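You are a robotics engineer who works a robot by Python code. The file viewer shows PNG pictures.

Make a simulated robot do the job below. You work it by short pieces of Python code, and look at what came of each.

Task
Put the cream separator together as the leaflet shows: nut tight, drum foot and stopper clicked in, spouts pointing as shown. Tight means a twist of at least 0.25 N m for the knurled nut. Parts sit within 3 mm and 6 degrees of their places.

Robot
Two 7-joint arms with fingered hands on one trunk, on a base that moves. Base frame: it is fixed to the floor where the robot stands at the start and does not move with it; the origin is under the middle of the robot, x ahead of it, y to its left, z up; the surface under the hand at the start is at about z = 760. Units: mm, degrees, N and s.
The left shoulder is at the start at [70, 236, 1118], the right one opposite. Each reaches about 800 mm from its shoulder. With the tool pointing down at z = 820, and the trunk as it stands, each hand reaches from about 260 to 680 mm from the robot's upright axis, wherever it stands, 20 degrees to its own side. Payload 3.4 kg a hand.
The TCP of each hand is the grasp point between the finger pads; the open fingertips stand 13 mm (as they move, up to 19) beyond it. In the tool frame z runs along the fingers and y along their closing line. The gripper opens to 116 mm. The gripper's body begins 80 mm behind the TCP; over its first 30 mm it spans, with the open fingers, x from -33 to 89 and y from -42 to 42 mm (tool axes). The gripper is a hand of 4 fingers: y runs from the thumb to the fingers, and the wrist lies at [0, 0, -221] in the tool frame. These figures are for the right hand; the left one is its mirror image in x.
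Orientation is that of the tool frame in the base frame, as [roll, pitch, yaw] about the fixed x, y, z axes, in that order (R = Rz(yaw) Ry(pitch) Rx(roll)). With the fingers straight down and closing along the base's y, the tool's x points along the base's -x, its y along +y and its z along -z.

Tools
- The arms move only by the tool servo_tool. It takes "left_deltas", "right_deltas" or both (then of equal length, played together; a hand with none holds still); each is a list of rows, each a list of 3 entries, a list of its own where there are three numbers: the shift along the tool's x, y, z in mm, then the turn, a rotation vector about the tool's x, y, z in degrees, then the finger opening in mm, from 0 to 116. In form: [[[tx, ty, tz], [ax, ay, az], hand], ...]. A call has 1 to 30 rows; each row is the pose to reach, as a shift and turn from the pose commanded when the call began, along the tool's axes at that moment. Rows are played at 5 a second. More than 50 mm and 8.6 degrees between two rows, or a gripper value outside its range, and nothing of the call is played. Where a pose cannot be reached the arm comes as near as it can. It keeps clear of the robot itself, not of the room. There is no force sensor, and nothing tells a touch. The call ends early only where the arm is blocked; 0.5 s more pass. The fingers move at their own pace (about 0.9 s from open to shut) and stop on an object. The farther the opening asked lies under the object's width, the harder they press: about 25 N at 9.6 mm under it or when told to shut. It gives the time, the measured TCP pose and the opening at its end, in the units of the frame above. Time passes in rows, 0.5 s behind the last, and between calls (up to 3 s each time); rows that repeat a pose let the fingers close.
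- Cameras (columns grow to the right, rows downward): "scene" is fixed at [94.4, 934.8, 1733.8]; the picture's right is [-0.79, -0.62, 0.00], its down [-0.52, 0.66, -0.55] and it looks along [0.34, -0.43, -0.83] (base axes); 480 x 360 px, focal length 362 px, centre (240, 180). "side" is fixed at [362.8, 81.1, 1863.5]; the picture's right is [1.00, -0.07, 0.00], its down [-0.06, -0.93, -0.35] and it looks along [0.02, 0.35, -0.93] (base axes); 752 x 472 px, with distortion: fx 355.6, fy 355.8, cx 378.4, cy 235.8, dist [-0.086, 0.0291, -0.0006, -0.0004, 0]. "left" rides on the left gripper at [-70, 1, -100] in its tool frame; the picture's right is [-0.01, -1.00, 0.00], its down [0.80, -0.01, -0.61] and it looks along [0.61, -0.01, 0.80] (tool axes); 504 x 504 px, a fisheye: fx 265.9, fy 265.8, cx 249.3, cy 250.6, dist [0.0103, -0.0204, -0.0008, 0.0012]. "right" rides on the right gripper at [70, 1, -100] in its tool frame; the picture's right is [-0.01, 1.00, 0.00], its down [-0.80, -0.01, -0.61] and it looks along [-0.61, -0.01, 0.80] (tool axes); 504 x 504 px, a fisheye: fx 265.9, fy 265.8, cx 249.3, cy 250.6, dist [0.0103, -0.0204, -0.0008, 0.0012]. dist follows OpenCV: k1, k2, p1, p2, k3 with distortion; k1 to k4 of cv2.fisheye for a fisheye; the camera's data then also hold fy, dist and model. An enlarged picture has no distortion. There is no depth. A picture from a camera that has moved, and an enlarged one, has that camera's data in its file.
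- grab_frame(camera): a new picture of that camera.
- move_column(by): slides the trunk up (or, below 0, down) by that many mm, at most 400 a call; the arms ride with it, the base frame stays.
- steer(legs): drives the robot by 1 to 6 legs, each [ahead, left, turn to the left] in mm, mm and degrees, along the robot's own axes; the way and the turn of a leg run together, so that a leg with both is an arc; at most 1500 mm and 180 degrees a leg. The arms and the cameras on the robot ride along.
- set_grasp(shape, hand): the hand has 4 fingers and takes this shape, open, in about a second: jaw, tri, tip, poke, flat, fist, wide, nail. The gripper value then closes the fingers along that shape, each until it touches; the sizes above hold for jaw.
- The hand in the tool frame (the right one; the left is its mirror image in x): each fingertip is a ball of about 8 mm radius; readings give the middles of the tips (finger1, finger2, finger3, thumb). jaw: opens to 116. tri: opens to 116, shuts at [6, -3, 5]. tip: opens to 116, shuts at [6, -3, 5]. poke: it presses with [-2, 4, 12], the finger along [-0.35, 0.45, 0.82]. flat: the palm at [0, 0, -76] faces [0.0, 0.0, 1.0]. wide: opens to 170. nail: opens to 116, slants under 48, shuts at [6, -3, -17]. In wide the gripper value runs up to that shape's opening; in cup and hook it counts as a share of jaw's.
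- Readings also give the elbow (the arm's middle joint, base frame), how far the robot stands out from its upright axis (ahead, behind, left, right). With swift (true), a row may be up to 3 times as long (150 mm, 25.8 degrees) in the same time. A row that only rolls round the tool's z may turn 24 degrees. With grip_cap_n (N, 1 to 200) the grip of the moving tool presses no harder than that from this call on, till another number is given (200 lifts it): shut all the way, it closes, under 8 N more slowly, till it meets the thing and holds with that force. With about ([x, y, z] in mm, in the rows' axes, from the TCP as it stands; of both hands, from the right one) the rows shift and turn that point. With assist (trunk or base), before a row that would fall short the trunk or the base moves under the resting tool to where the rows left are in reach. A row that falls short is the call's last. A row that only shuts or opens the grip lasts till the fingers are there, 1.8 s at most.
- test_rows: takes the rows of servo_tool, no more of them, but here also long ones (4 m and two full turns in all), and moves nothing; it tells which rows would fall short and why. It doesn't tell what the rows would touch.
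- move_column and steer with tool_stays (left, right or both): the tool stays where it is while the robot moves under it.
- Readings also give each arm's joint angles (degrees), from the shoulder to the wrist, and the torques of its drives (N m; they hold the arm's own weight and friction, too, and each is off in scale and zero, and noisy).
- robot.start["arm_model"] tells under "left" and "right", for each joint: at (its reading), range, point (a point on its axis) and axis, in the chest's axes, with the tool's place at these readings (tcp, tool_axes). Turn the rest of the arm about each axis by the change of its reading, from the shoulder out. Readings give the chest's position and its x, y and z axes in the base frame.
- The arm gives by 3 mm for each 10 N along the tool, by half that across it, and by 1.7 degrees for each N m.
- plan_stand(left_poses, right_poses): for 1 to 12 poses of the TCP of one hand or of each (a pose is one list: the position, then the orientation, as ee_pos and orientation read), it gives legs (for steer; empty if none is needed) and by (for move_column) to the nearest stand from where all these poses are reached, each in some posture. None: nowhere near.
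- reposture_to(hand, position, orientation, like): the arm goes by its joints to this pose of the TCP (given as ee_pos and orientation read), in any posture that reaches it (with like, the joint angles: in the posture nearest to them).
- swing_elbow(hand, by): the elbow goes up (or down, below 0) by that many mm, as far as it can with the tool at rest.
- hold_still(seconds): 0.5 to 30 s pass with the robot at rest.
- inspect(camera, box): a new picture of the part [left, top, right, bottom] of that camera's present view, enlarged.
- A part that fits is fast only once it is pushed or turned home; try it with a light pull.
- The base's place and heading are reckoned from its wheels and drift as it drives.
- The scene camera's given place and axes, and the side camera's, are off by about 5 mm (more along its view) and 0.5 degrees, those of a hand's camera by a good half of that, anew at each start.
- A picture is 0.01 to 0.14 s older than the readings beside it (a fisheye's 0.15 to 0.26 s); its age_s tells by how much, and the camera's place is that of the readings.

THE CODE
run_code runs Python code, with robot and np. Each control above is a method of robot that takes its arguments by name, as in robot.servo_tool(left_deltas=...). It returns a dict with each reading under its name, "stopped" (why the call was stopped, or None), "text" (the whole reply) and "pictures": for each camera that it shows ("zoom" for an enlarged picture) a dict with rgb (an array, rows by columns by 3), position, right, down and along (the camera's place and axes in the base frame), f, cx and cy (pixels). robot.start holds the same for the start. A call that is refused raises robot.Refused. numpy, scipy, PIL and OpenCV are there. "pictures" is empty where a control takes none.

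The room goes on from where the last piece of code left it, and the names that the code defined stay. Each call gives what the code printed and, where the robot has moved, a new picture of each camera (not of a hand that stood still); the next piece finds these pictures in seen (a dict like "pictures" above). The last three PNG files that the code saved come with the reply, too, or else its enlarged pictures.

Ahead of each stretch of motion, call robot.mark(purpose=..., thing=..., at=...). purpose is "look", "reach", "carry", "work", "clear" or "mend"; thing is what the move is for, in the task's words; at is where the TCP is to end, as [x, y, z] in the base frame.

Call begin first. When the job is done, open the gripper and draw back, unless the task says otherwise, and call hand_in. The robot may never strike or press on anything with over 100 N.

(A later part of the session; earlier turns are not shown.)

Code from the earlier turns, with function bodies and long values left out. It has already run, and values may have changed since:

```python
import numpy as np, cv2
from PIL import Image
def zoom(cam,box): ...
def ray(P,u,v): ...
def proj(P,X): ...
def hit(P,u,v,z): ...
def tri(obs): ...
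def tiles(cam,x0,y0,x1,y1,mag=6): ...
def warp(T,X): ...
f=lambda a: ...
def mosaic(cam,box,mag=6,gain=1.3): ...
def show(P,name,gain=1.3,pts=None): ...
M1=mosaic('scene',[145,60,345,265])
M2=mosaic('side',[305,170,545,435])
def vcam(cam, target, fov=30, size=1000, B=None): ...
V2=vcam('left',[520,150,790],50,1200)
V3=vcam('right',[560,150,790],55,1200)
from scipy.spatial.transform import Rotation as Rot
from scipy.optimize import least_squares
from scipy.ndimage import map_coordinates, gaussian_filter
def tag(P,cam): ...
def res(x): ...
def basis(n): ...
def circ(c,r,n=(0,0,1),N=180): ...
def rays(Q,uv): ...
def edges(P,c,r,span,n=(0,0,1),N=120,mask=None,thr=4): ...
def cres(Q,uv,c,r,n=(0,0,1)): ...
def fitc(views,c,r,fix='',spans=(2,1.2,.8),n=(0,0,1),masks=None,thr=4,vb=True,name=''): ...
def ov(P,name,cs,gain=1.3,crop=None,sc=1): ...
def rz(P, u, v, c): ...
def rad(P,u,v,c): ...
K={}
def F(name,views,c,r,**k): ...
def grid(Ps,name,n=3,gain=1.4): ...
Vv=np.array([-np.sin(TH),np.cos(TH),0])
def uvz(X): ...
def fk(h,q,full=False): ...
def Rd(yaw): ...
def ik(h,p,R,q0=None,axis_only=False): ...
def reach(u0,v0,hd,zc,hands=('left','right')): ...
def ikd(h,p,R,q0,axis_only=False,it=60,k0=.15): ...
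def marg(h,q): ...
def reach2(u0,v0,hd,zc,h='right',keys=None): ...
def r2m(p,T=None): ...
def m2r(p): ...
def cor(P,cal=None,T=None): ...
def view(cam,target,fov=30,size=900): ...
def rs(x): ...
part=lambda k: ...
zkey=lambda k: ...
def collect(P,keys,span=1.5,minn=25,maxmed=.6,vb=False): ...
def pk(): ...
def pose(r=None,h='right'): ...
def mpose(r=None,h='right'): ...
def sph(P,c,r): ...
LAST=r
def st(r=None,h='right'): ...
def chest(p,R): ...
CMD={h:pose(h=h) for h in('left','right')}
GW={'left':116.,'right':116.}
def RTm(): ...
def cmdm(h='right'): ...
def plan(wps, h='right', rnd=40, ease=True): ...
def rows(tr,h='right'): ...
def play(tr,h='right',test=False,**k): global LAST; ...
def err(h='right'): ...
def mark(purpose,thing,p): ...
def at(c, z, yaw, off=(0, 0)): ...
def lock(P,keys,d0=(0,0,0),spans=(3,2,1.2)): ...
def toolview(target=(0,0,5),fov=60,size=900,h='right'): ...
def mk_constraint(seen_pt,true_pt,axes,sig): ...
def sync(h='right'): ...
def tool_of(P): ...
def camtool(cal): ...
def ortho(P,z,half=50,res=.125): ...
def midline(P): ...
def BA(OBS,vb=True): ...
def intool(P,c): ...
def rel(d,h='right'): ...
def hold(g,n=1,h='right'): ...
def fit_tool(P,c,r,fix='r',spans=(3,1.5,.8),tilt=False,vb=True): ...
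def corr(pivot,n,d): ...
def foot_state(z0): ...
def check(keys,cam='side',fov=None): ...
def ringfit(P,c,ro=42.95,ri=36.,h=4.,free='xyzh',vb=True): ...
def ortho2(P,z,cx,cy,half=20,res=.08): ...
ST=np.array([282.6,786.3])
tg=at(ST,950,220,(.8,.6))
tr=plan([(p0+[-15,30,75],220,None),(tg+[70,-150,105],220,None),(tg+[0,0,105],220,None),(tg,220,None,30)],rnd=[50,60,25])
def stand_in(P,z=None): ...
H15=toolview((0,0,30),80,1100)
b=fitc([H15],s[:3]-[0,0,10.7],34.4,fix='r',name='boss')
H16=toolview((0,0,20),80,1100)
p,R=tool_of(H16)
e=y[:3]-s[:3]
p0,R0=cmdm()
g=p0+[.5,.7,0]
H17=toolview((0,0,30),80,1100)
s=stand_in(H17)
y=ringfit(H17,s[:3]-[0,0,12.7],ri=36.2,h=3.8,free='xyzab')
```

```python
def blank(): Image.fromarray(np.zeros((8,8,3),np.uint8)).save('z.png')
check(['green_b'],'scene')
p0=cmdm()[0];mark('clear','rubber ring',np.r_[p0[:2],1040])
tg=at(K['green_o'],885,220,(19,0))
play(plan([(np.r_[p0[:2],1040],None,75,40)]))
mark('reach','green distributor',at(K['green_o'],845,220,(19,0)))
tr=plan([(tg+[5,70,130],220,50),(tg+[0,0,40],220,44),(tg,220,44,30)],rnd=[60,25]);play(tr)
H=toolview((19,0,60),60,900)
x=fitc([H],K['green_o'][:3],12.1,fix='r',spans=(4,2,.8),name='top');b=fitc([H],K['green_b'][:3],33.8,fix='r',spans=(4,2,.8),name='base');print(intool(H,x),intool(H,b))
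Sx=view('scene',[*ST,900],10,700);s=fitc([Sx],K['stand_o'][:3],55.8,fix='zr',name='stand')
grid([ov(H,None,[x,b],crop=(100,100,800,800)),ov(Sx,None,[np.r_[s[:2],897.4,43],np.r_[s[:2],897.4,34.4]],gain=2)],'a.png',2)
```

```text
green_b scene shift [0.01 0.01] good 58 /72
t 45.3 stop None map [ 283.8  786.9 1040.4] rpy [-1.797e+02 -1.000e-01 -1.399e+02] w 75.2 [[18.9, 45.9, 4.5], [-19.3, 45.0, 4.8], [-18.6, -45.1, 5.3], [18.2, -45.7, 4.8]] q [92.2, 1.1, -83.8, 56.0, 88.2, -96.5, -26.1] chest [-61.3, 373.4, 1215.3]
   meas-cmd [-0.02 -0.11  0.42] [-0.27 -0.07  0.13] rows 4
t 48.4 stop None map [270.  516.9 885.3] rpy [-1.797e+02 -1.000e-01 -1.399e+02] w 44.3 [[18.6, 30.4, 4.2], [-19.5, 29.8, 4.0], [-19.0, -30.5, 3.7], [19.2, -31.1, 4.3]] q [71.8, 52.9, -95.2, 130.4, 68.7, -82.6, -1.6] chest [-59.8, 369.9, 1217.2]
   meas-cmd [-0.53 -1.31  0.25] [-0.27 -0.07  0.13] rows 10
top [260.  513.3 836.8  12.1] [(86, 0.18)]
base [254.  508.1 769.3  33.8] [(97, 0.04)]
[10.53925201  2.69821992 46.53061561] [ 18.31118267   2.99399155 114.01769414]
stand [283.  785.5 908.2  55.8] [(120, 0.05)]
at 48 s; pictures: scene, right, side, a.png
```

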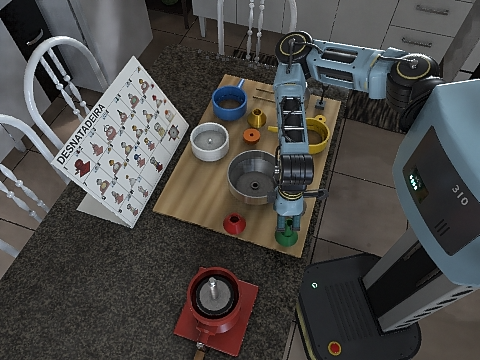

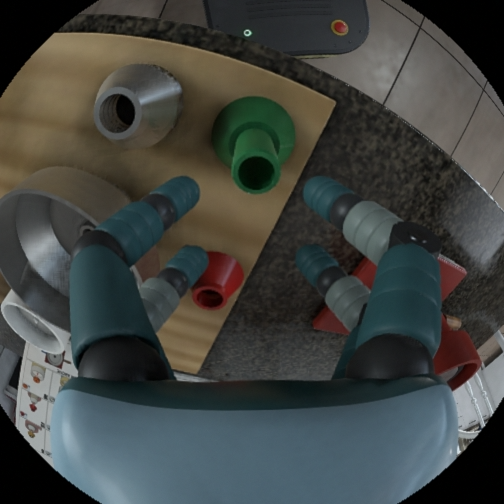

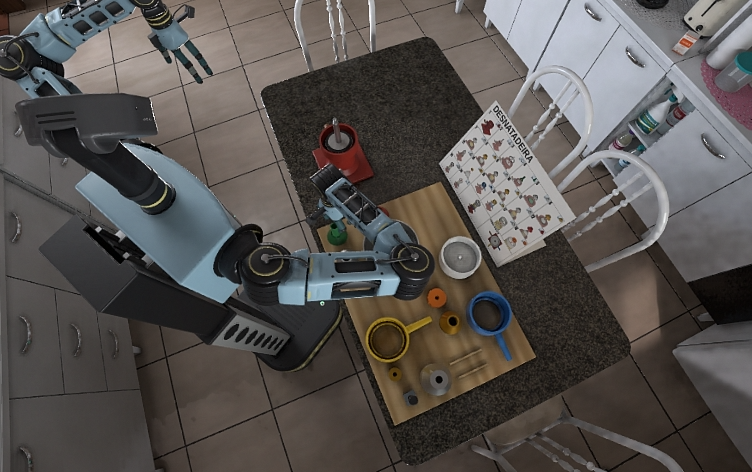

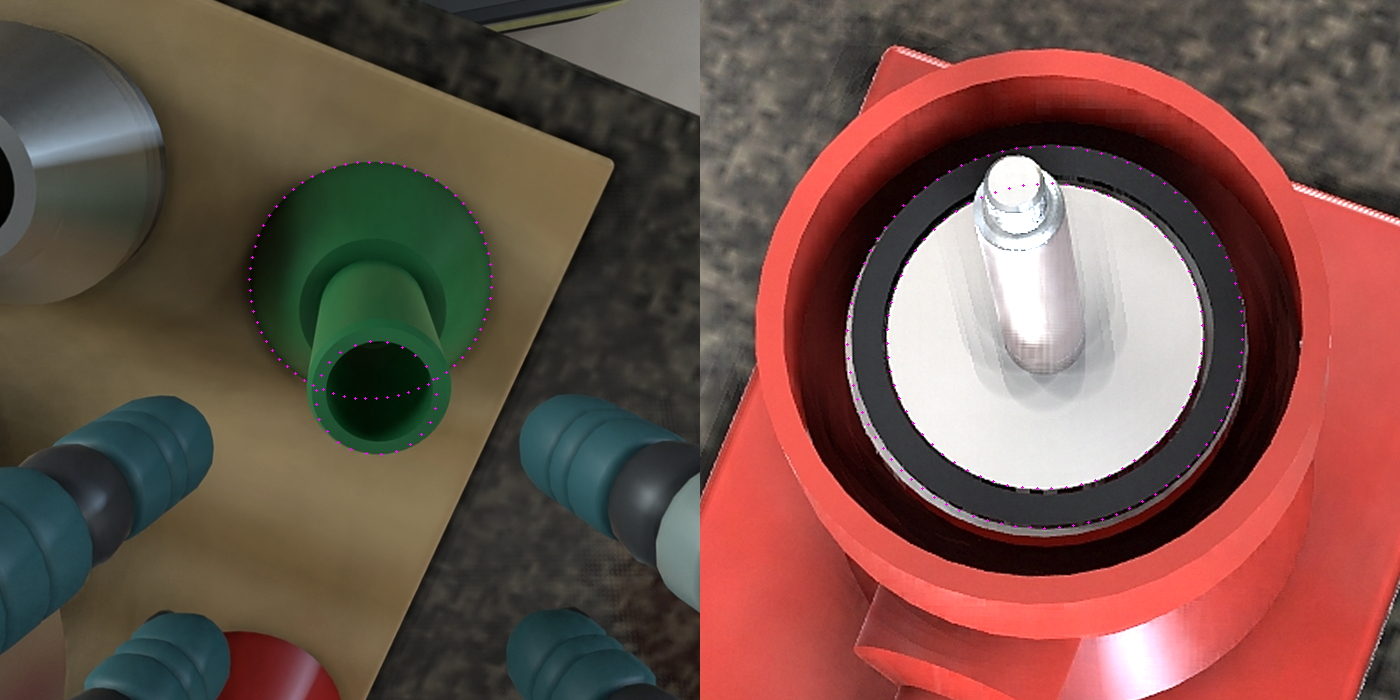

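```python
p_,R_=CMD['right'];CMD['right']=(p_,RTm().T@Rot.from_rotvec([-.29,-.09,.12],degrees=True).as_matrix()@RTm()@R_)
def aim(P,c,tgt,yaw):
    # commanded TCP place that puts the seen point c at tgt in a level tool
    p,R=tool_of(P);return cmdm()[0]+(np.array(c[:3])-Rd(yaw)@np.array(tgt,float))-p
top=np.r_[b[:2],b[2]+85]
g=aim(H,top,(19.4,.2,-7),220);mark('reach','green distributor',g)
tr=plan([(g,220,40,14)]);tr+=[(tr[-1][0],tr[-1][1],10.)]
play(tr,grip_cap_n=15)
H=toolview((19,0,30),60,900);x=fit_tool(H,(19,0,78),33.8,tilt=False);ov(H,'a.png',[x],crop=(100,100,800,800))
```

```text
t 50.7 stop None map [268.1 518.2 849.3] rpy [ 180.    -0.2 -139.9] w 18.1 [[18.8, 18.1, 4.5], [-19.1, 5.1, 0.6], [-19.5, -6.0, 0.5], [18.8, -16.6, 4.0]] q [69.6, 51.1, -99.3, 126.6, 64.4, -78.0, -1.8] chest [-59.1, 369.9, 1217.6]
   meas-cmd [-1.62 -2.28  0.34] [-0.1   0.2   0.13] rows 5
in tool [19.12 -0.91 76.91] r 33.8 tilt(map) [0. 0.] n 84 med 0.08 map [255.1 505.3 771.3]
at 51 s; pictures: scene, right, side, a.png
```

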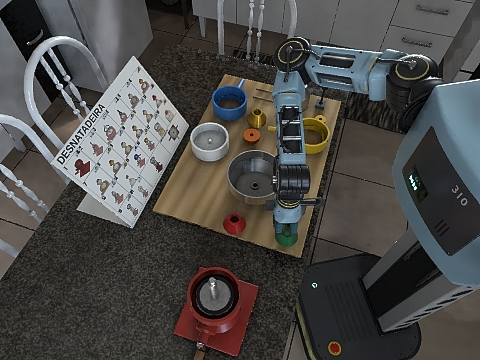

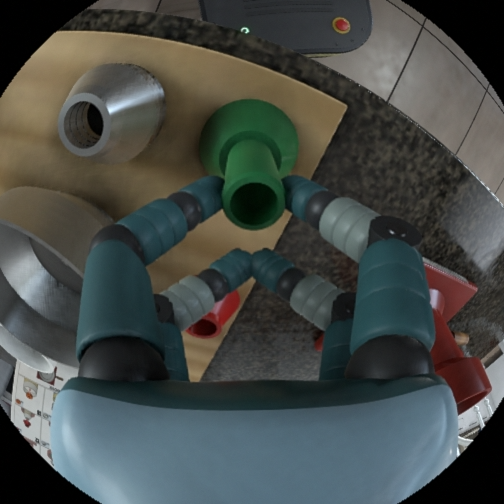

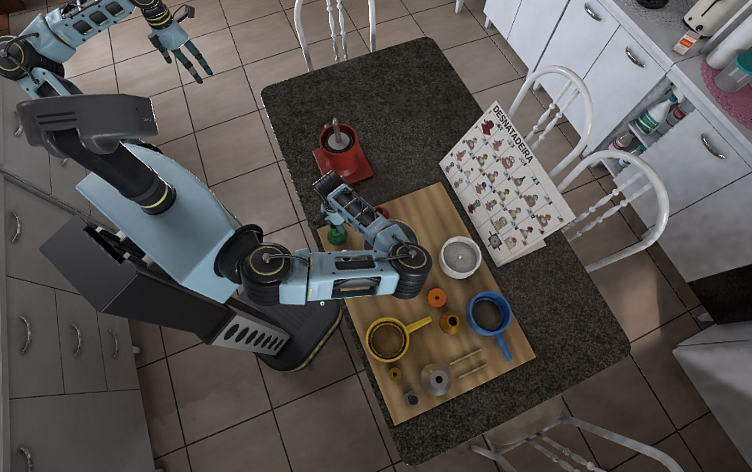

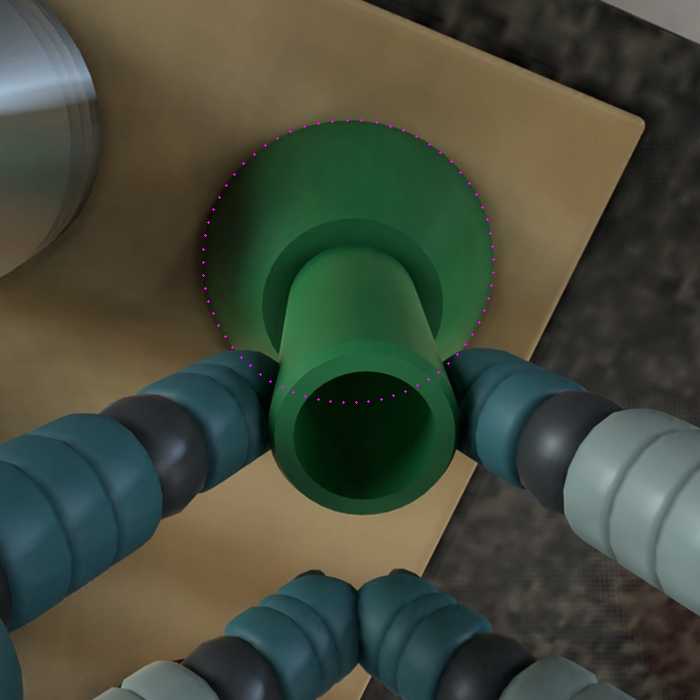

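```python
p0=cmdm()[0];tg=at(ST,1092,220,(19.2,-.5))
mark('carry','green distributor',at(ST,975,220,(19,0)))
tr=plan([(p0+[0,0,70],None,None,35),(tg+[-8,-90,18],220,None),(tg+[0,0,18],220,None),(tg,220,None,20)],rnd=[50,50,12]);play(tr)
def axis2(P,c1,r1,c2,r2,s1=(3,1.5,.8),s2=(1.5,1,.6)):
    p,R=tool_of(P);a=fitc([P],p+R@np.array(c1,float),r1,fix='r',spans=s1,vb=False);b=fitc([P],p+R@np.array(c2,float),r2,fix='r',spans=s2,vb=False)
    print('in tool',intool(P,a).round(2),intool(P,b).round(2));return a,b
H=toolview((19,0,80),60,1000);a,b=axis2(H,(19.1,-.9,77),33.8,(19.3,.2,-8),9.35);s=stand_in(H)
n=b[:3]-a[:3];print('len',np.linalg.norm(n),'tilt',np.degrees(n[:2]/n[2]).round(2),'base-stand',(a[:3]-s[:3]).round(2));ov(H,'a.png',[a,b,s],crop=(150,150,850,850))
```

```text
t 54.8 stop None map [ 297.4  796.9 1093.4] rpy [ 1.799e+02  1.000e-01 -1.400e+02] w 18.0 [[18.8, 18.1, 4.5], [-18.6, 5.9, 0.7], [-18.6, -6.6, 1.4], [18.8, -16.6, 4.0]] q [97.2, -2.9, -81.2, 45.5, 89.3, -100.7, -32.0] chest [-60.5, 373.1, 1220.9]
   meas-cmd [ 0.37 -2.17  1.42] [0.17 0.03 0.03] rows 13
in tool [18.92 -0.71 77.1 ] [19.41  0.95 -7.87]
stand [282.  785.1 908.8  55.8] in tool [ 19.2    0.72 182.7 ] inliers 72
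len 84.98939332407032 tilt [-0.9   0.61] base-stand [  1.27  -0.99 105.6 ]
at 55 s; pictures: scene, right, side, a.png
```

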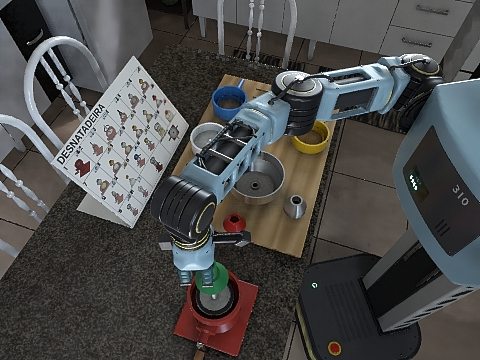

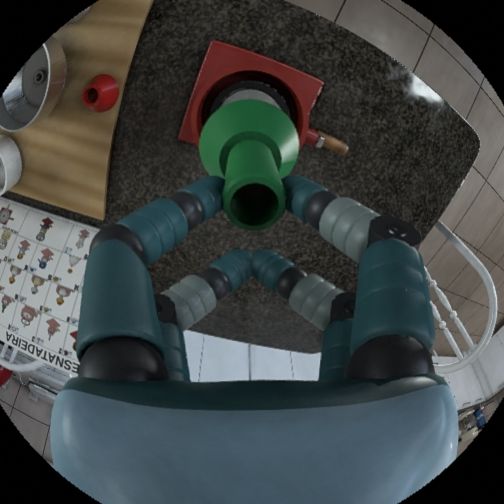

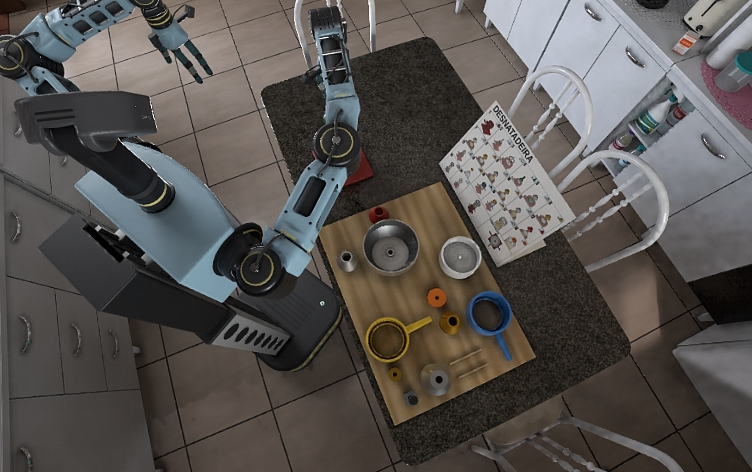

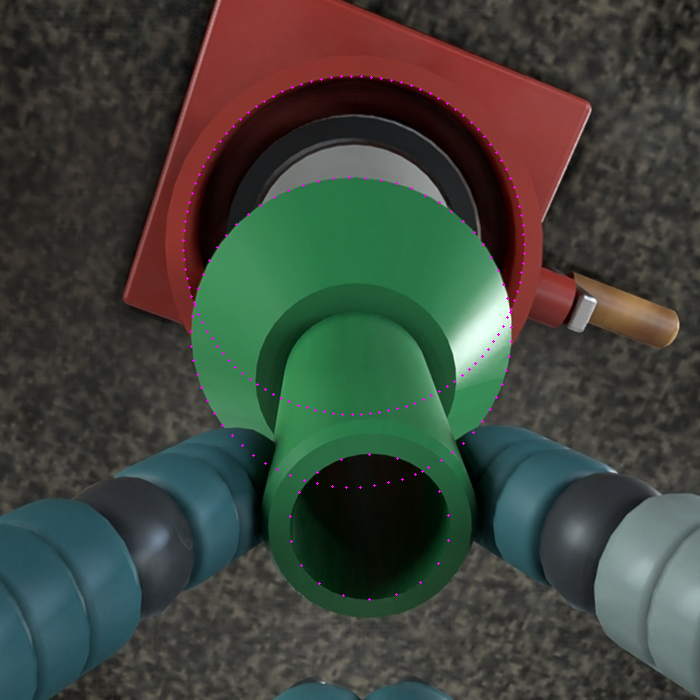

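```python
p1,R1_=corr(a[:3],n,np.r_[s[:2]-a[:2],0]);dz=a[2]-s[2]+10.7
mark('carry','green distributor',p1-[0,0,dz])
play(plan([(p1-[0,0,5],R1_,None,8),(p1-[0,0,45],R1_,None,14)],rnd=0,ease=False))
H=toolview((19,0,80),60,1000);a,b=axis2(H,(18.9,-.7,77),33.8,(19.4,.9,-8),9.35);s=stand_in(H);e=a[:3]-s[:3];print('base-stand',e.round(2))
if abs(intool(H,a)[2]-77)<1.5 and e[2]<64:
    p2=cmdm()[0]-[0,0,e[2]+10.7+.3]
    play(plan([(p2+[0,0,10],None,None,22),(p2,None,None,7)],rnd=0,ease=False))
    H=toolview((19,0,80),70,1000);a,b=axis2(H,(18.9,-.7,77),33.8,(19.4,.9,-8),9.35,s1=(1.5,1,.6));s=stand_in(H);e=a[:3]-s[:3];print('base-stand',e.round(2))
ov(H,'a.png',[a,s],crop=(150,150,850,850))
```

```text
t 56.1 stop None map [ 298.4  796.5 1047.8] rpy [ 179.   -0. -140.] w 18.0 [[18.8, 18.1, 4.5], [-18.6, 5.9, 0.7], [-18.6, -6.6, 1.4], [18.8, -16.6, 4.0]] q [92.0, -0.3, -82.1, 50.3, 87.0, -96.3, -30.3] chest [-60.4, 373.1, 1220.9]
   meas-cmd [ 1.43 -2.69  0.89] [ 0.19 -0.21  0.03] rows 4
in tool [19.   -0.61 76.99] [19.43  0.96 -7.9 ]
stand [282.  786.  906.7  55.8] in tool [ 18.85  -1.13 139.93] inliers 86
base-stand [ 0.32 -0.55 62.93]
t 57.5 stop None map [296.9 798.1 976.4] rpy [ 1.789e+02 -1.000e-01 -1.400e+02] w 18.0 [[18.8, 18.1, 4.5], [-18.6, 5.9, 0.7], [-18.6, -6.6, 1.4], [18.8, -16.6, 4.0]] q [85.8, -0.1, -86.5, 50.5, 85.2, -88.9, -30.4] chest [-61.1, 371.1, 1219.6]
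   meas-cmd [-0.03 -1.13  3.42] [ 0.2  -0.07  0.03] rows 5
in tool [ 1.958e+01 -7.000e-02  7.579e+01] [18.56  1.27 -6.89]
stand [281.  785.2 908.3  55.8] in tool [19.03 -0.28 66.93] inliers 89
base-stand [-0.68 -0.08 -8.86]
at 57 s; pictures: scene, right, side, a.png
```

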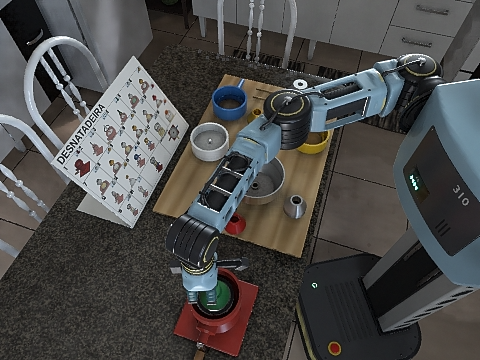

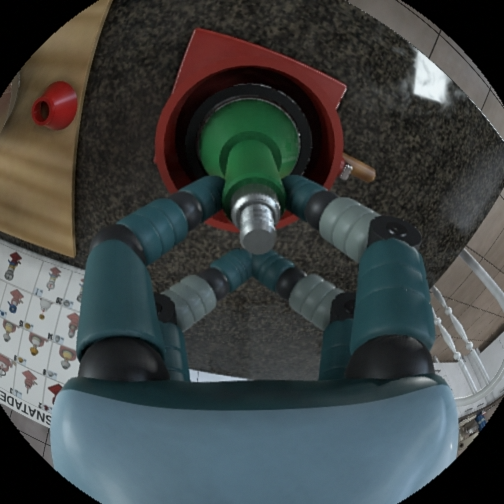

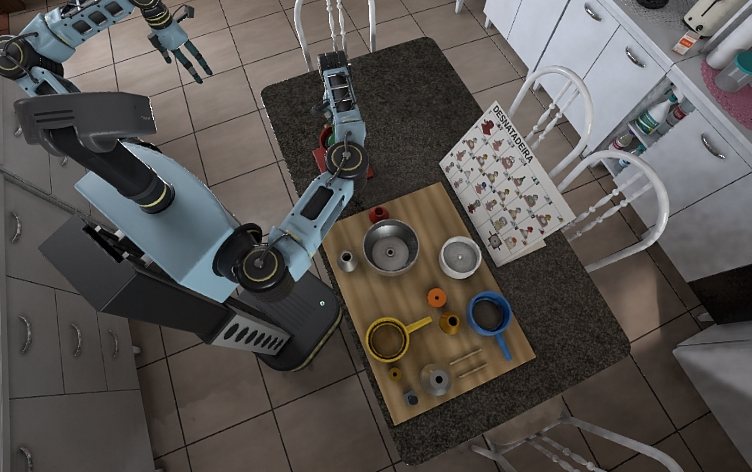

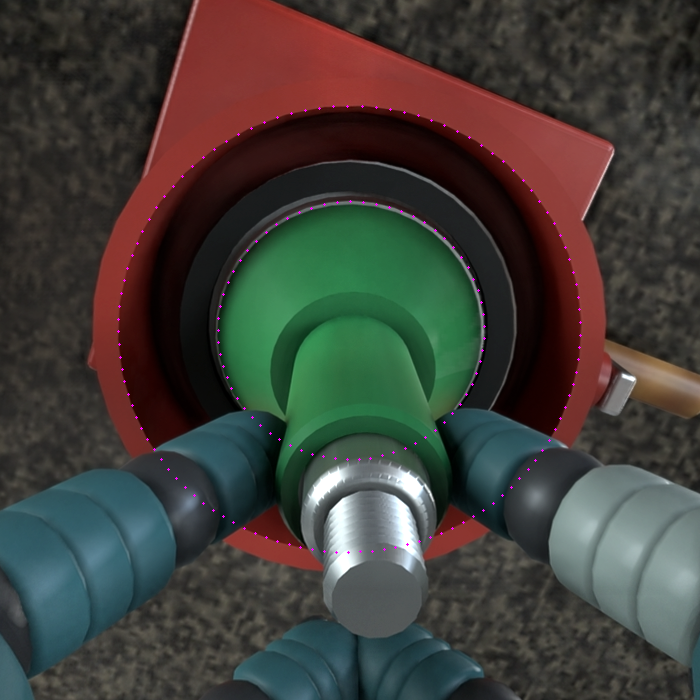

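```python
YT,e=tri([(cor(M1),738,412),(cor(M2),757,895),(cor(V2),464,511),(cor(V3),749,530)]);print('yel tip',YT.round(1),e,np.degrees(np.arctan2(*(YT[:2]-K['yel_o'][:2])[::-1])),np.linalg.norm(YT[:2]-K['yel_o'][:2]))
BT,e=tri([(cor(M1),588,118),(cor(M2),1245,1155),(cor(V3),392,921)]);print('blue tip',BT.round(1),e,np.degrees(np.arctan2(*(BT[:2]-K['blue_o'][:2])[::-1])),np.linalg.norm(BT[:2]-K['blue_o'][:2]))
def revo(c,prof):
    out=[]
    for (r0,z0),(r1,z1) in zip(prof[:-1],prof[1:]):
        for t in np.linspace(0,1,int(np.hypot(r1-r0,z1-z0)/3)+2):
            r=r0+t*(r1-r0);out.append(circ(np.r_[c[:2],z0+t*(z1-z0)],r,N=max(6,int(r*2))))
    return np.vstack(out)
def spout(c,T):
    d=T[:2]-c[:2];d/=np.linalg.norm(d);a=np.r_[c[:2]+d*62,T[2]+12];return np.vstack([circ(a+t*(T-a),10,(d[0]+1e-3,d[1],0.001),N=16) for t in np.linspace(0,1,25)])
OB3={'tank':revo(K['tank_o'],[(55,768),(85,822),(85,853.5)]),'blue':np.vstack([revo(K['blue_o'],[(62,768),(62,824.5)]),spout(K['blue_o'],BT)]),
'yel':np.vstack([revo(K['yel_o'],[(62,768),(62,814.5)]),spout(K['yel_o'],YT)]),'ch':revo(K['ch_o'],[(62,768),(62,824.5)]),'float':revo(K['float_o'],[(28,768),(28,786.5),(1,786.5)]),
'steel':revo(K['steel_o'],[(34,768),(34,790),(18,818)]),'brass':revo(K['brass_o'],[(34,768),(34,783),(18,811)]),'red':revo(K['red_o'],[(34,768),(18,797),(18,803)]),
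'hood':revo(K['hood_o'],[(42,768),(42,827),(24,866),(9,866)]),'nut':revo(K['nut_o'],[(19,768),(19,783),(6,783)]),'stop':revo(K['stop_o'],[(22,768),(22,790),(5,790),(5,852),(12,852),(12,872.5),(1,872.5)])}
from scipy.spatial import cKDTree
def handpts(w):
    yt=w/2+8;yk=48+(w-39)*.2;S=[]
    for x in(19,-19):
        for s in(1,-1):
            a=np.array([x,s*yt,5]);b=np.array([x,s*max(yk,yt-6),-33]);c=np.array([x,s*33,-78])
            for t in np.linspace(0,1,6):S.append((a+t*(b-a),8.5+4*t));S.append((b+t*(c-b),12.5))
    for x in(-20,0,20,45,60,74):
        for y in((-28,0,28) if x<30 else (0,)):S.append((np.array([x,y,-93 if x<30 else -99]),16 if x<30 else 18))
    return S
def clear(k,c,z,w,yaw,off=(0,0),skip=()):
    T=cKDTree(np.vstack([v for n,v in OB3.items() if n!=k and n not in skip]));p=at(c,z,yaw,off);R=Rd(yaw)
    return min(T.query(p+R@a+[0,0,dz])[0]-r for a,r in handpts(w) for dz in(0,20,40))
for k,c,z,w,sk in[('steel',K['steel_o'],782,72,()),('brass',K['brass_o'],782,72,()),('red',K['red_o'],805,50,('steel',)),('hood',K['hood_o'],825,92,('brass',)),('nut',K['nut_o'],782,50,('hood',))]:
    print(k,{y:round(clear(k,c,z,w,y,skip=sk)) for y in range(120,271,10)})
```

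```text
yel tip [526.1 216.2 782.3] [0.6, 0.7, 0.8, 0.6] 21.220815340432797 144.19917463904468
blue tip [739.4  79.1 786.3] [0.8, 0.9, 1.6] -72.29120538297599 142.336049680439
steel {120: -12, 130: -11, 140: -9, 150: -1, 160: 7, 170: 16, 180: 22, 190: 23, 200: 18, 210: 10, 220: 1, 230: -7, 240: -11, 250: -11, 260: -11, 270: -11}
brass {120: -8, 130: -10, 140: -11, 150: -4, 160: 4, 170: -1, 180: -4, 190: -3, 200: 1, 210: 0, 220: -3, 230: -8, 240: -11, 250: -9, 260: -8, 270: -10}
red {120: 15, 130: 6, 140: -1, 150: -7, 160: -10, 170: -11, 180: -10, 190: -7, 200: -10, 210: -11, 220: -11, 230: -8, 240: -2, 250: 5, 260: 14, 270: 21}
hood {120: 7, 130: 3, 140: 0, 150: 3, 160: 11, 170: 20, 180: 30, 190: 37, 200: 34, 210: 34, 220: 34, 230: 36, 240: 33, 250: 24, 260: 14, 270: 5}
nut {120: -1, 130: -10, 140: -7, 150: -7, 160: -6, 170: -9, 180: -10, 190: -9, 200: -11, 210: -7, 220: -6, 230: -7, 240: -9, 250: -7, 260: 2, 270: 10}
at 57 s; pictures: none, as the robot has not moved
```

```python
print({y:round(clear('brass',K['brass_o'],782,66,y),1) for y in list(range(150,172,3))+list(range(196,216,3))})
check(['steel_o'],'scene')
p0,R0=cmdm();mark('clear','green distributor',np.r_[p0[:2],1035])
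GW['right']=40.
play([(p0+[0,0,1],R0,40.)]+plan([(np.r_[p0[:2],1035],220,60,35)]))
def hover(k,c,z,yaw,w,off=(0,0),zc=None,thing=None,zg=None):
    tg=at(c,z,yaw,off);p0=cmdm()[0];d=p0-tg;d[2]=0;d/=np.linalg.norm(d);zc=zc or z+75
    mark('reach',thing or k,np.r_[tg[:2],zg or z-40])
    tr=plan([(np.r_[tg[:2]+d[:2]*45,zc+25],yaw,w),(np.r_[tg[:2],zc-25],yaw,w),(tg,yaw,w,32)],rnd=[40,25]);play(tr)
hover('steel',K['steel_o'],835,188,72,thing='steel disc')
def disc_in(c,rim):
    P=toolview((0,0,35),60,1000)
    t=fitc([P],np.r_[c[:2],rim+28.9],18.05,fix='r',spans=(3.5,2,.8),vb=False);i=fitc([P],t[:3],13.35,fix='r',spans=(1.5,.8),vb=False)
    print('top in tool',intool(P,t).round(2),intool(P,i).round(2),'map',t.round(1));return P,t,i
H,t,i=disc_in(K['steel_o'],789.4)
Sx=view('scene',[*ST,900],10,700)
grid([ov(H,None,[t,i,np.r_[t[:2],t[2]-28.9,33.85]],crop=(150,150,850,850)),ov(Sx,None,[np.r_[K['stand_o'][:2],897.5,33.8],np.r_[K['stand_o'][:2],982.5,9.35]],gain=1.5)],'a.png',2)
```

```text
{150: -3.9, 153: -1.2, 156: 1.4, 159: 4.1, 162: np.float64(3.3), 165: np.float64(1.7), 168: np.float64(0.6), 171: np.float64(-0.6), 196: np.float64(1.2), 199: np.float64(2.5), 202: np.float64(4.1), 205: np.float64(4.3), 208: np.float64(2.7), 211: np.float64(1.2), 214: np.float64(0.1)}
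steel_o scene shift [-0.03  0.04] good 66 /72
t 59.6 stop None map [ 297.8  797.7 1032.7] rpy [-1.799e+02 -1.000e-01 -1.400e+02] w 59.7 [[18.7, 37.1, 4.9], [-18.6, 38.1, 4.9], [-18.8, -37.5, 5.8], [19.0, -38.1, 5.1]] q [91.1, -1.3, -83.2, 49.1, 86.4, -95.6, -30.6] chest [-59.8, 371.7, 1218.5]
   meas-cmd [ 0.85 -1.49 -2.28] [-0.11  0.06  0.03] rows 3
t 63.0 stop None map [285.8 449.8 917.2] rpy [-179.9    0.  -172.1] w 72.1 [[19.3, 44.4, 4.5], [-19.2, 44.5, 5.2], [-19.4, -43.4, 4.6], [18.4, -43.5, 5.8]] q [74.1, 71.2, -93.7, 144.0, 71.7, -83.2, 25.1] chest [-59.2, 371.0, 1216.1]
   meas-cmd [-0.74 33.41 82.21] [-0.05 -0.02 -0.07] rows 13
top in tool [ -0.19 -35.63 107.5 ] [  6.97 -31.64  95.56] map [291.3 414.3 808.8  18. ]
at 63 s; pictures: scene, right, side, a.png
```

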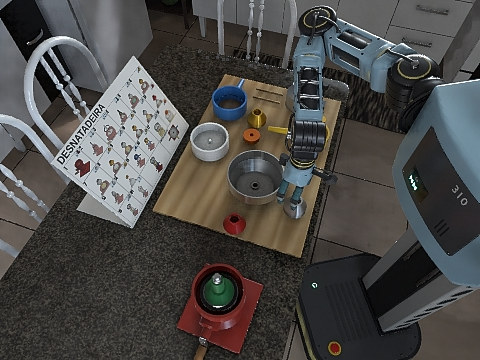

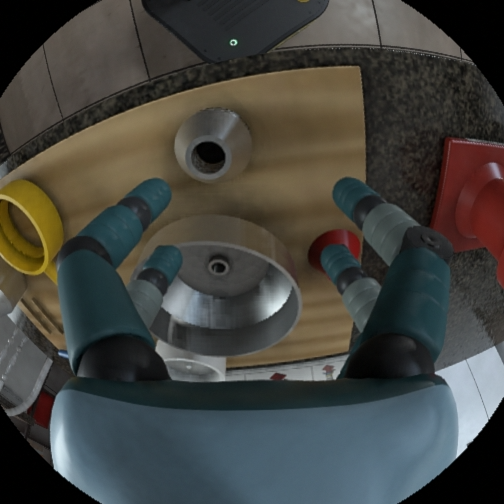

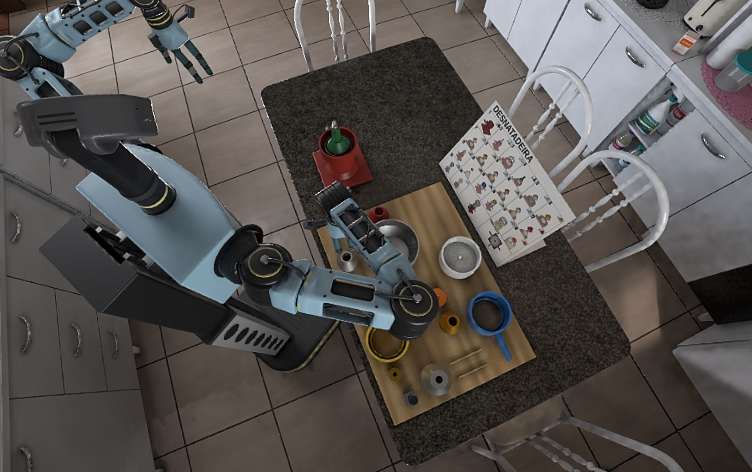

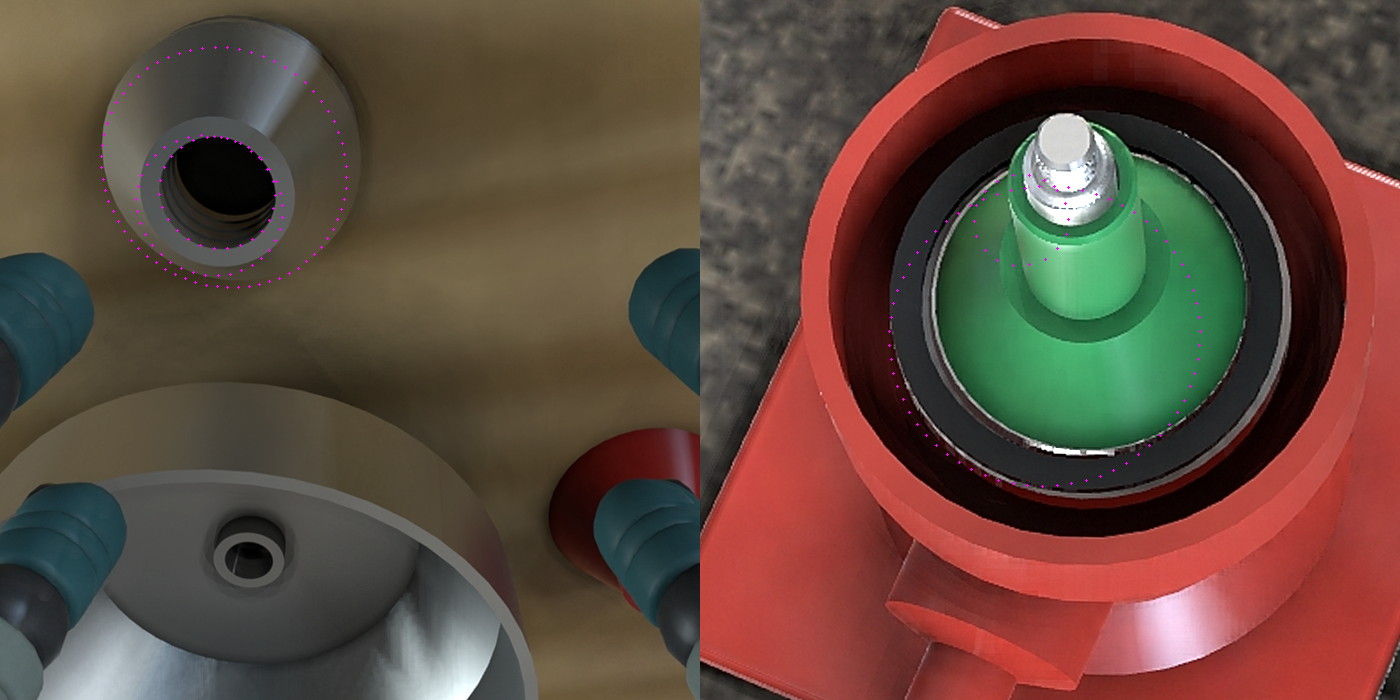

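```python
print(LAST['text'])
Sd=view('side',[*ST,880],14,800);Sx=view('scene',[*ST,850],18,1000)
c=hit(cor(Sx),*proj(cor(Sx),K['stand_o'][:3])[0]+[31,-29],908.2);print(c)
s=fitc([Sx,Sd],c,61.8,fix='',spans=(5,3,1.5,.8),name='rim');si=fitc([Sx,Sd],s[:3],55.8,name='rim_i')
gb=fitc([Sx,Sd],np.r_[s[:2],897.5],33.8,fix='r',name='green base');gt=fitc([Sx,Sd],np.r_[s[:2],982.5],12.1,fix='r',name='green top');ro=fitc([Sx,Sd],np.r_[s[:2],897.4],43,fix='r',name='ring')
ov(Sx,'a.png',[s,gb,gt,np.r_[s[:2],1007.5,5]]);ov(Sd,'b.png',[s,gb,gt,np.r_[s[:2],1007.5,5]])
```

```text
time_s: 63.0
left_ee_pos: [-117.5, 906.6, 1140.7]
left_orientation: [-180.0, -0.1, -130.4]
left_grip_width: 116.0
left_shape: jaw
left_fingertips: [[-18.7, 66.2, 4.9], [18.6, 65.5, 5.6], [19.6, -65.8, 5.0], [-19.3, -66.0, 5.5]]
left_joint angles: [3.9, 106.4, 13.7, 112.1, 112.2, -99.6, 115.5]
left_joint torques: [6.6, 10.65, 4.44, -1.78, -0.13, 0.08, 0.01]
left_elbow: [-380.0, 761.5, 1301.8]
right_ee_pos: [282.3, 458.1, 916.9]
right_orientation: [180.0, 0.0, -171.5]
right_grip_width: 72.1
right_shape: tri
right_fingertips: [[19.3, 44.4, 4.5], [-19.2, 44.5, 5.2], [-19.4, -43.4, 4.6], [18.4, -43.5, 5.8]]
right_joint angles: [74.1, 71.2, -93.7, 144.0, 71.7, -83.2, 25.1]
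right_joint torques: [5.35, 0.63, 4.83, 2.17, -0.05, 0.05, -0.07]
right_elbow: [429.2, 191.4, 1182.8]
right hand out of reach, approached as far as the arm can: row 10 (row 10: joint 4 at its end (1 is at the shoulder); short by 15.0 mm and 0.0 degrees)
right joints allow a turn about the tool's z of: [150.0, -200.0]
trunk travel left (down, up): [-725.0, 215.0]
robot x, y, heading: [-61.4, 368.3, 49.7]
stands out: [470.0, 263.0, 568.0, 544.0]
chest position: [-59.2, 371.0, 1216.1]
chest axes: [[0.6468, 0.7626, -0.0017], [-0.7626, 0.6468, -0.0005], [0.0007, 0.0016, 1.0]]
[281.6517001  773.95226974 908.2       ]
rim [280.8 772.9 908.3  61.8] [(103, 0.05), (101, 0.09)]
rim_i [280.8 772.9 908.3  55.7] [(120, 0.05), (113, 0.07)]
green base [280.2 773.1 897.3  33.8] [(90, 0.22), (86, 0.2)]
green top [280.7 772.7 982.8  12.1] [(95, 0.12), (92, 0.25)]
ring [281.3 773.7 896.6  43. ] [(113, 0.17), (96, 0.1)]
at 63 s; pictures: a.png, b.png
```

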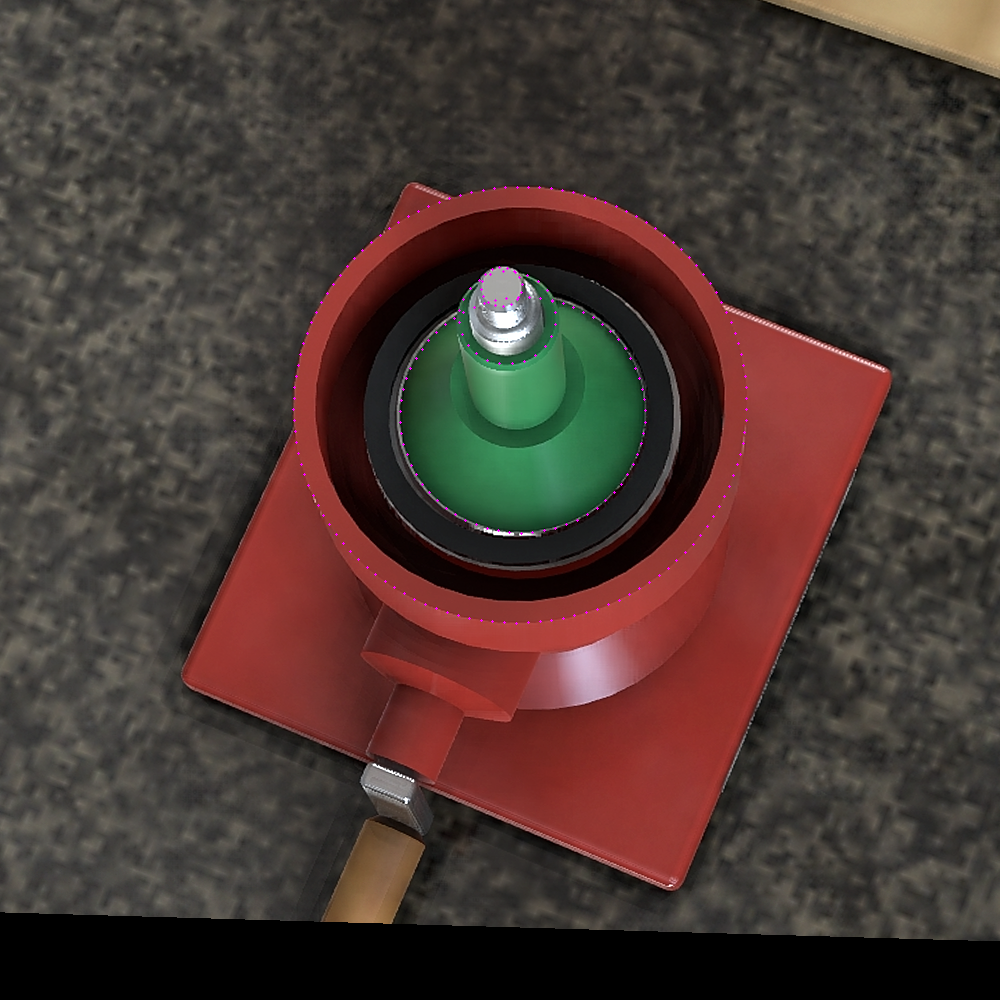

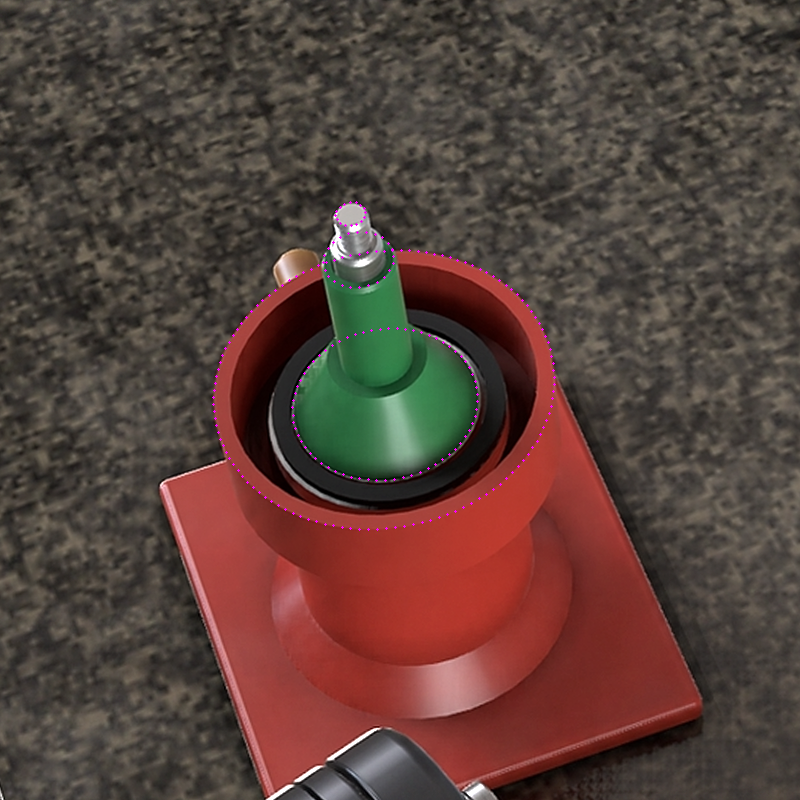

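```python
ST=s[:2].copy()
for k in('stand_o','stand_i','collar'):K[k]=np.r_[ST,K[k][2:]]
def stand_yaw():
    cs=[hit(cor(Sx),*q,767) for q in[(410,182),(891,372),(678,890),(182,682)]]
    a=[np.degrees(np.arctan2(*(cs[i]-cs[j])[[1,0]])) for i,j in[(0,1),(3,2),(2,1),(3,0)]];print(np.round(a,1))
stand_yaw()
def set_stand(prof): OB3['stand']=np.vstack([revo(ST,[(110,767),(45,790),(45,860),(62,865),(62,908.5)]+prof),circ(np.r_[ST+110*Vv[:2],850],40,N=40)])
set_stand([(34,909),(34,960),(18,989),(9,990),(6,1007.5),(1,1007.5)])
def pathclear(tr,skip=(),held=None,h='right'):
    names=[n for n in OB3 if n not in skip];Ts={n:cKDTree(OB3[n]) for n in names};p0,R0=cmdm(h);prev=(p0,R0,GW[h]);out={}
    for j,(p,R,g) in enumerate(tr):
        for t in(.25,.5,.75,1):
            q=prev[0]+t*(p-prev[0]);S=handpts(min(max(g,prev[2]),170));X=q+np.array([a for a,r in S])@R.T;rr=np.array([r for a,r in S])
            if held is not None:X=np.vstack([X,q+held@R.T]);rr=np.r_[rr,np.zeros(len(held))]
            for n in names:
                d=(Ts[n].query(X)[0]-rr).min()
                if d<out.get(n,(40,))[0]:out[n]=(round(float(d),1),j)
        prev=(p,R,g)
    return out
def go(tr,skip=(),held=None,minc=6,h='right',**k):
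    c=pathclear(tr,skip,held,h);print('clearance',c)
    assert all(v[0]>=minc for v in c.values()),'too close'
    t=robot.test_rows(**{h+'_deltas':rows(tr if len(tr)<=30 else tr[::-1][::2][::-1],h)})['text']
    assert t.startswith('every row is in reach'),t
    r=play(tr,h,**k);assert 'out of reach' not in r['text'] and not r['stopped'],r['text'];return r
t=robot.test_rows(right_deltas=[[[0,0,0],[0,0,0],72]]);print(t['text']);tp=np.array(t['right fingertips at the last pose, as now bent (base frame)']);print(tp.mean(0),pose()[0])
```

```text
[ 16.2  16.4 106.6 106.5]
every row is in reach
right fingertips at the last pose, as now bent (base frame): [[259.0, 498.0, 912.0], [296.0, 503.0, 912.0], [309.0, 416.0, 912.0], [272.0, 411.0, 912.0]]
[284. 457. 912.] [282.3 458.1 916.9]
at 63 s; pictures: scene, side
```

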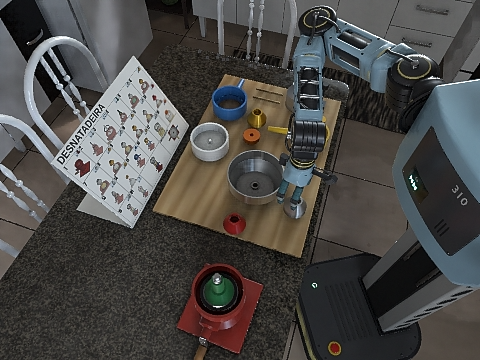

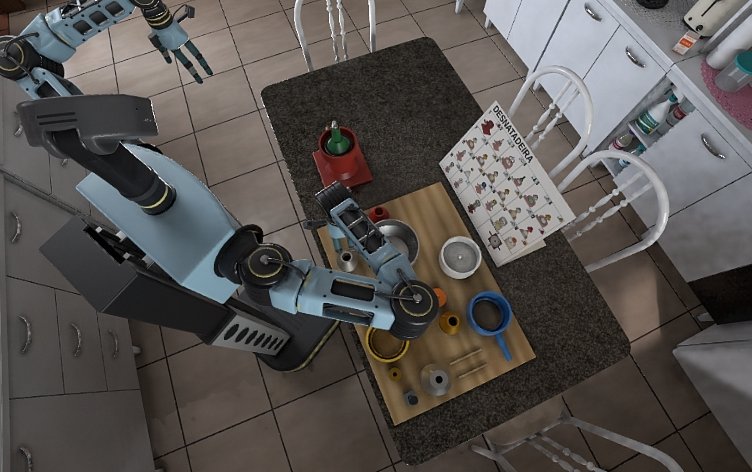

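```python
SY=16.4
CMD['right']=(np.array([283.6,457.2,917.]),RTm().T@Rd(188))
tg=np.r_[K['steel_o'][:2],835];mark('reach','steel disc',tg-[0,0,40])
go(plan([(tg+[0,8,28],188,72,35),(tg,188,72,25)],rnd=12,ease=False))
H,t,i=disc_in(K['steel_o'],789.4)
ov(H,'a.png',[t,i,np.r_[t[:2],t[2]-28.9,33.85]],crop=(200,200,800,800));
```

```text
clearance {'tank': (28.4, 1), 'steel': (23.5, 2)}
t 64.2 stop None map [285.  415.1 832.7] rpy [-179.9    0.  -172.1] w 72.2 [[19.3, 44.4, 4.5], [-19.2, 44.5, 5.2], [-19.4, -43.4, 4.6], [18.4, -43.5, 5.8]] q [62.2, 73.9, -102.2, 140.3, 53.8, -72.6, 24.2] chest [-59.3, 370.7, 1216.1]
   meas-cmd [-1.56 -1.25 -2.26] [-0.05 -0.02 -0.07] rows 3
top in tool [-11.54   1.07  34.1 ] [-5.71  0.35 26.24] map [295.8 417.1 799.7  18. ]
at 64 s; pictures: scene, right, side, a.png
```

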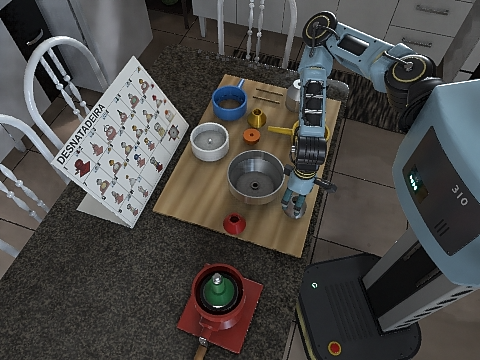

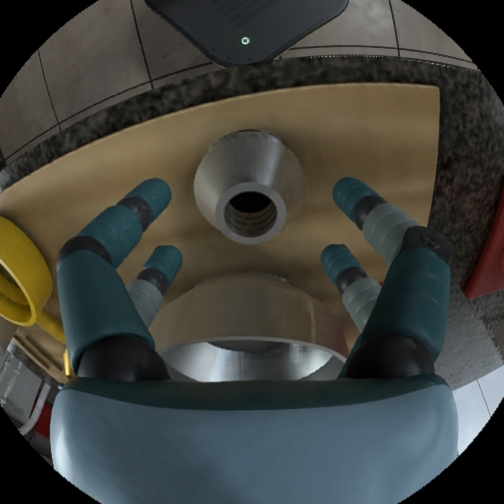

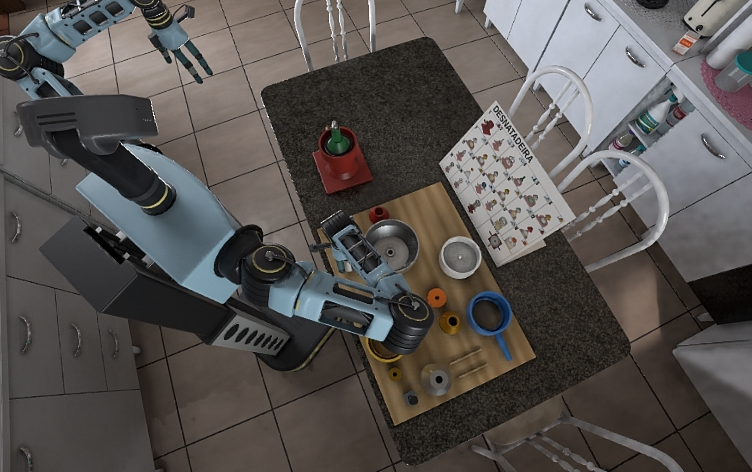

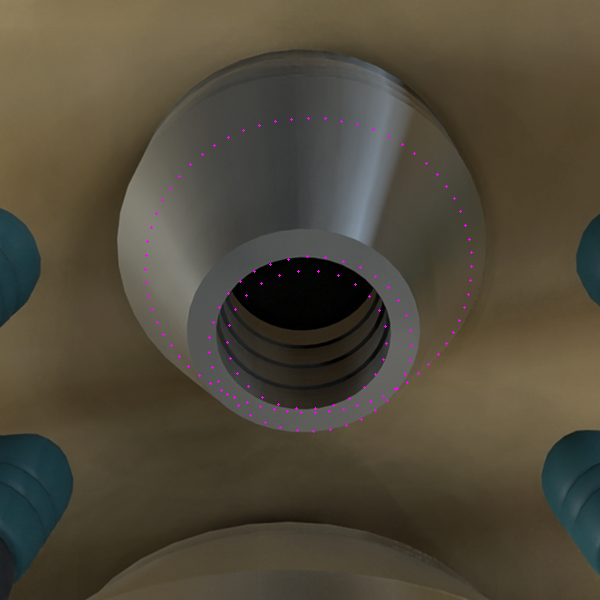

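```python
def gradim(P):
    if '_m' not in P:
        g=np.stack([gaussian_filter(np.sqrt(P['rgb'][...,k].astype(float)+4)*16,1.6) for k in range(3)],-1)
        gx=np.gradient(g,axis=1);gy=np.gradient(g,axis=0);P['_m']=gaussian_filter(np.minimum(np.sqrt((gx**2+gy**2).sum(-1)),4.),1.)
    return P['_m']
def findc(P,c0,cs,rng=4,zr=4,tilt=False,vb=True,name='',n0=(0,0,1),thr=2.5):
    # cs: list of (dz, r) on one axis; returns centre (3) and axis
    Q=cor(P);M=gradim(P);n0=np.array(n0,float);n0/=n0[2];nn=n0/np.linalg.norm(n0)
    X=np.vstack([circ(nn*dz,r,nn,N=60) for dz,r in cs]);c0=np.array(c0[:3],float);v=c0-Q['position'];v/=-v[2]
    g=np.arange(-rng,rng+.01,.33);D=np.array([[a,b,0] for a in g for b in g]);best=(-1,None)
    for t in np.arange(-zr,zr+.01,1.):
        C=c0+D+t*v;uv=proj(Q,(C[:,None]+X[None]).reshape(-1,3));sc=map_coordinates(M,[uv[:,1],uv[:,0]],order=0,mode='constant').reshape(len(C),-1).mean(1)
        if sc.max()>best[0]:best=(sc.max(),C[sc.argmax()])
    y=np.r_[best[1],n0[:2]];k=5 if tilt else 3
    def ax(y):n=np.array([y[3],y[4],1.]);return n/np.linalg.norm(n)
    for sp in(1.,.7):
        E=[edges(P,y[:3]+ax(y)*dz,r,sp,ax(y),thr=thr) for dz,r in cs]
        def rs(w):
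            z=y.copy();z[:k]=w;return np.concatenate([cres(Q,e,z[:3]+ax(z)*dz,r,ax(z)) for e,(dz,r) in zip(E,cs) if len(e)])
        s=least_squares(rs,y[:k],loss='cauchy',f_scale=.15);y[:k]=s.x
    if vb:print(name,'map',y[:3].round(1),'in tool' ,intool(P,y).round(2) if P['cam']=='right' else '','tilt',np.degrees(y[3:]).round(1),'inl',int((np.abs(s.fun)<.2).sum()),'/',120*len(cs),'score %.2f'%best[0])
    findc.cs=[np.r_[y[:3]+ax(y)*dz,r,ax(y)] for dz,r in cs];return y
DISC=[(0,18.05),(0,13.38)]
t=findc(H,K['steel_o'],DISC,name='disc');ov(H,'a.png',findc.cs+[np.r_[t[:2],t[2]-28.9,33.85]],crop=(200,200,800,800));
```

```text
disc map [283.9 414.  816.8] in tool [ 0.7  -0.39 17.06] tilt [0. 0.] inl 230 / 240 score 3.77
at 64 s; pictures: a.png
```

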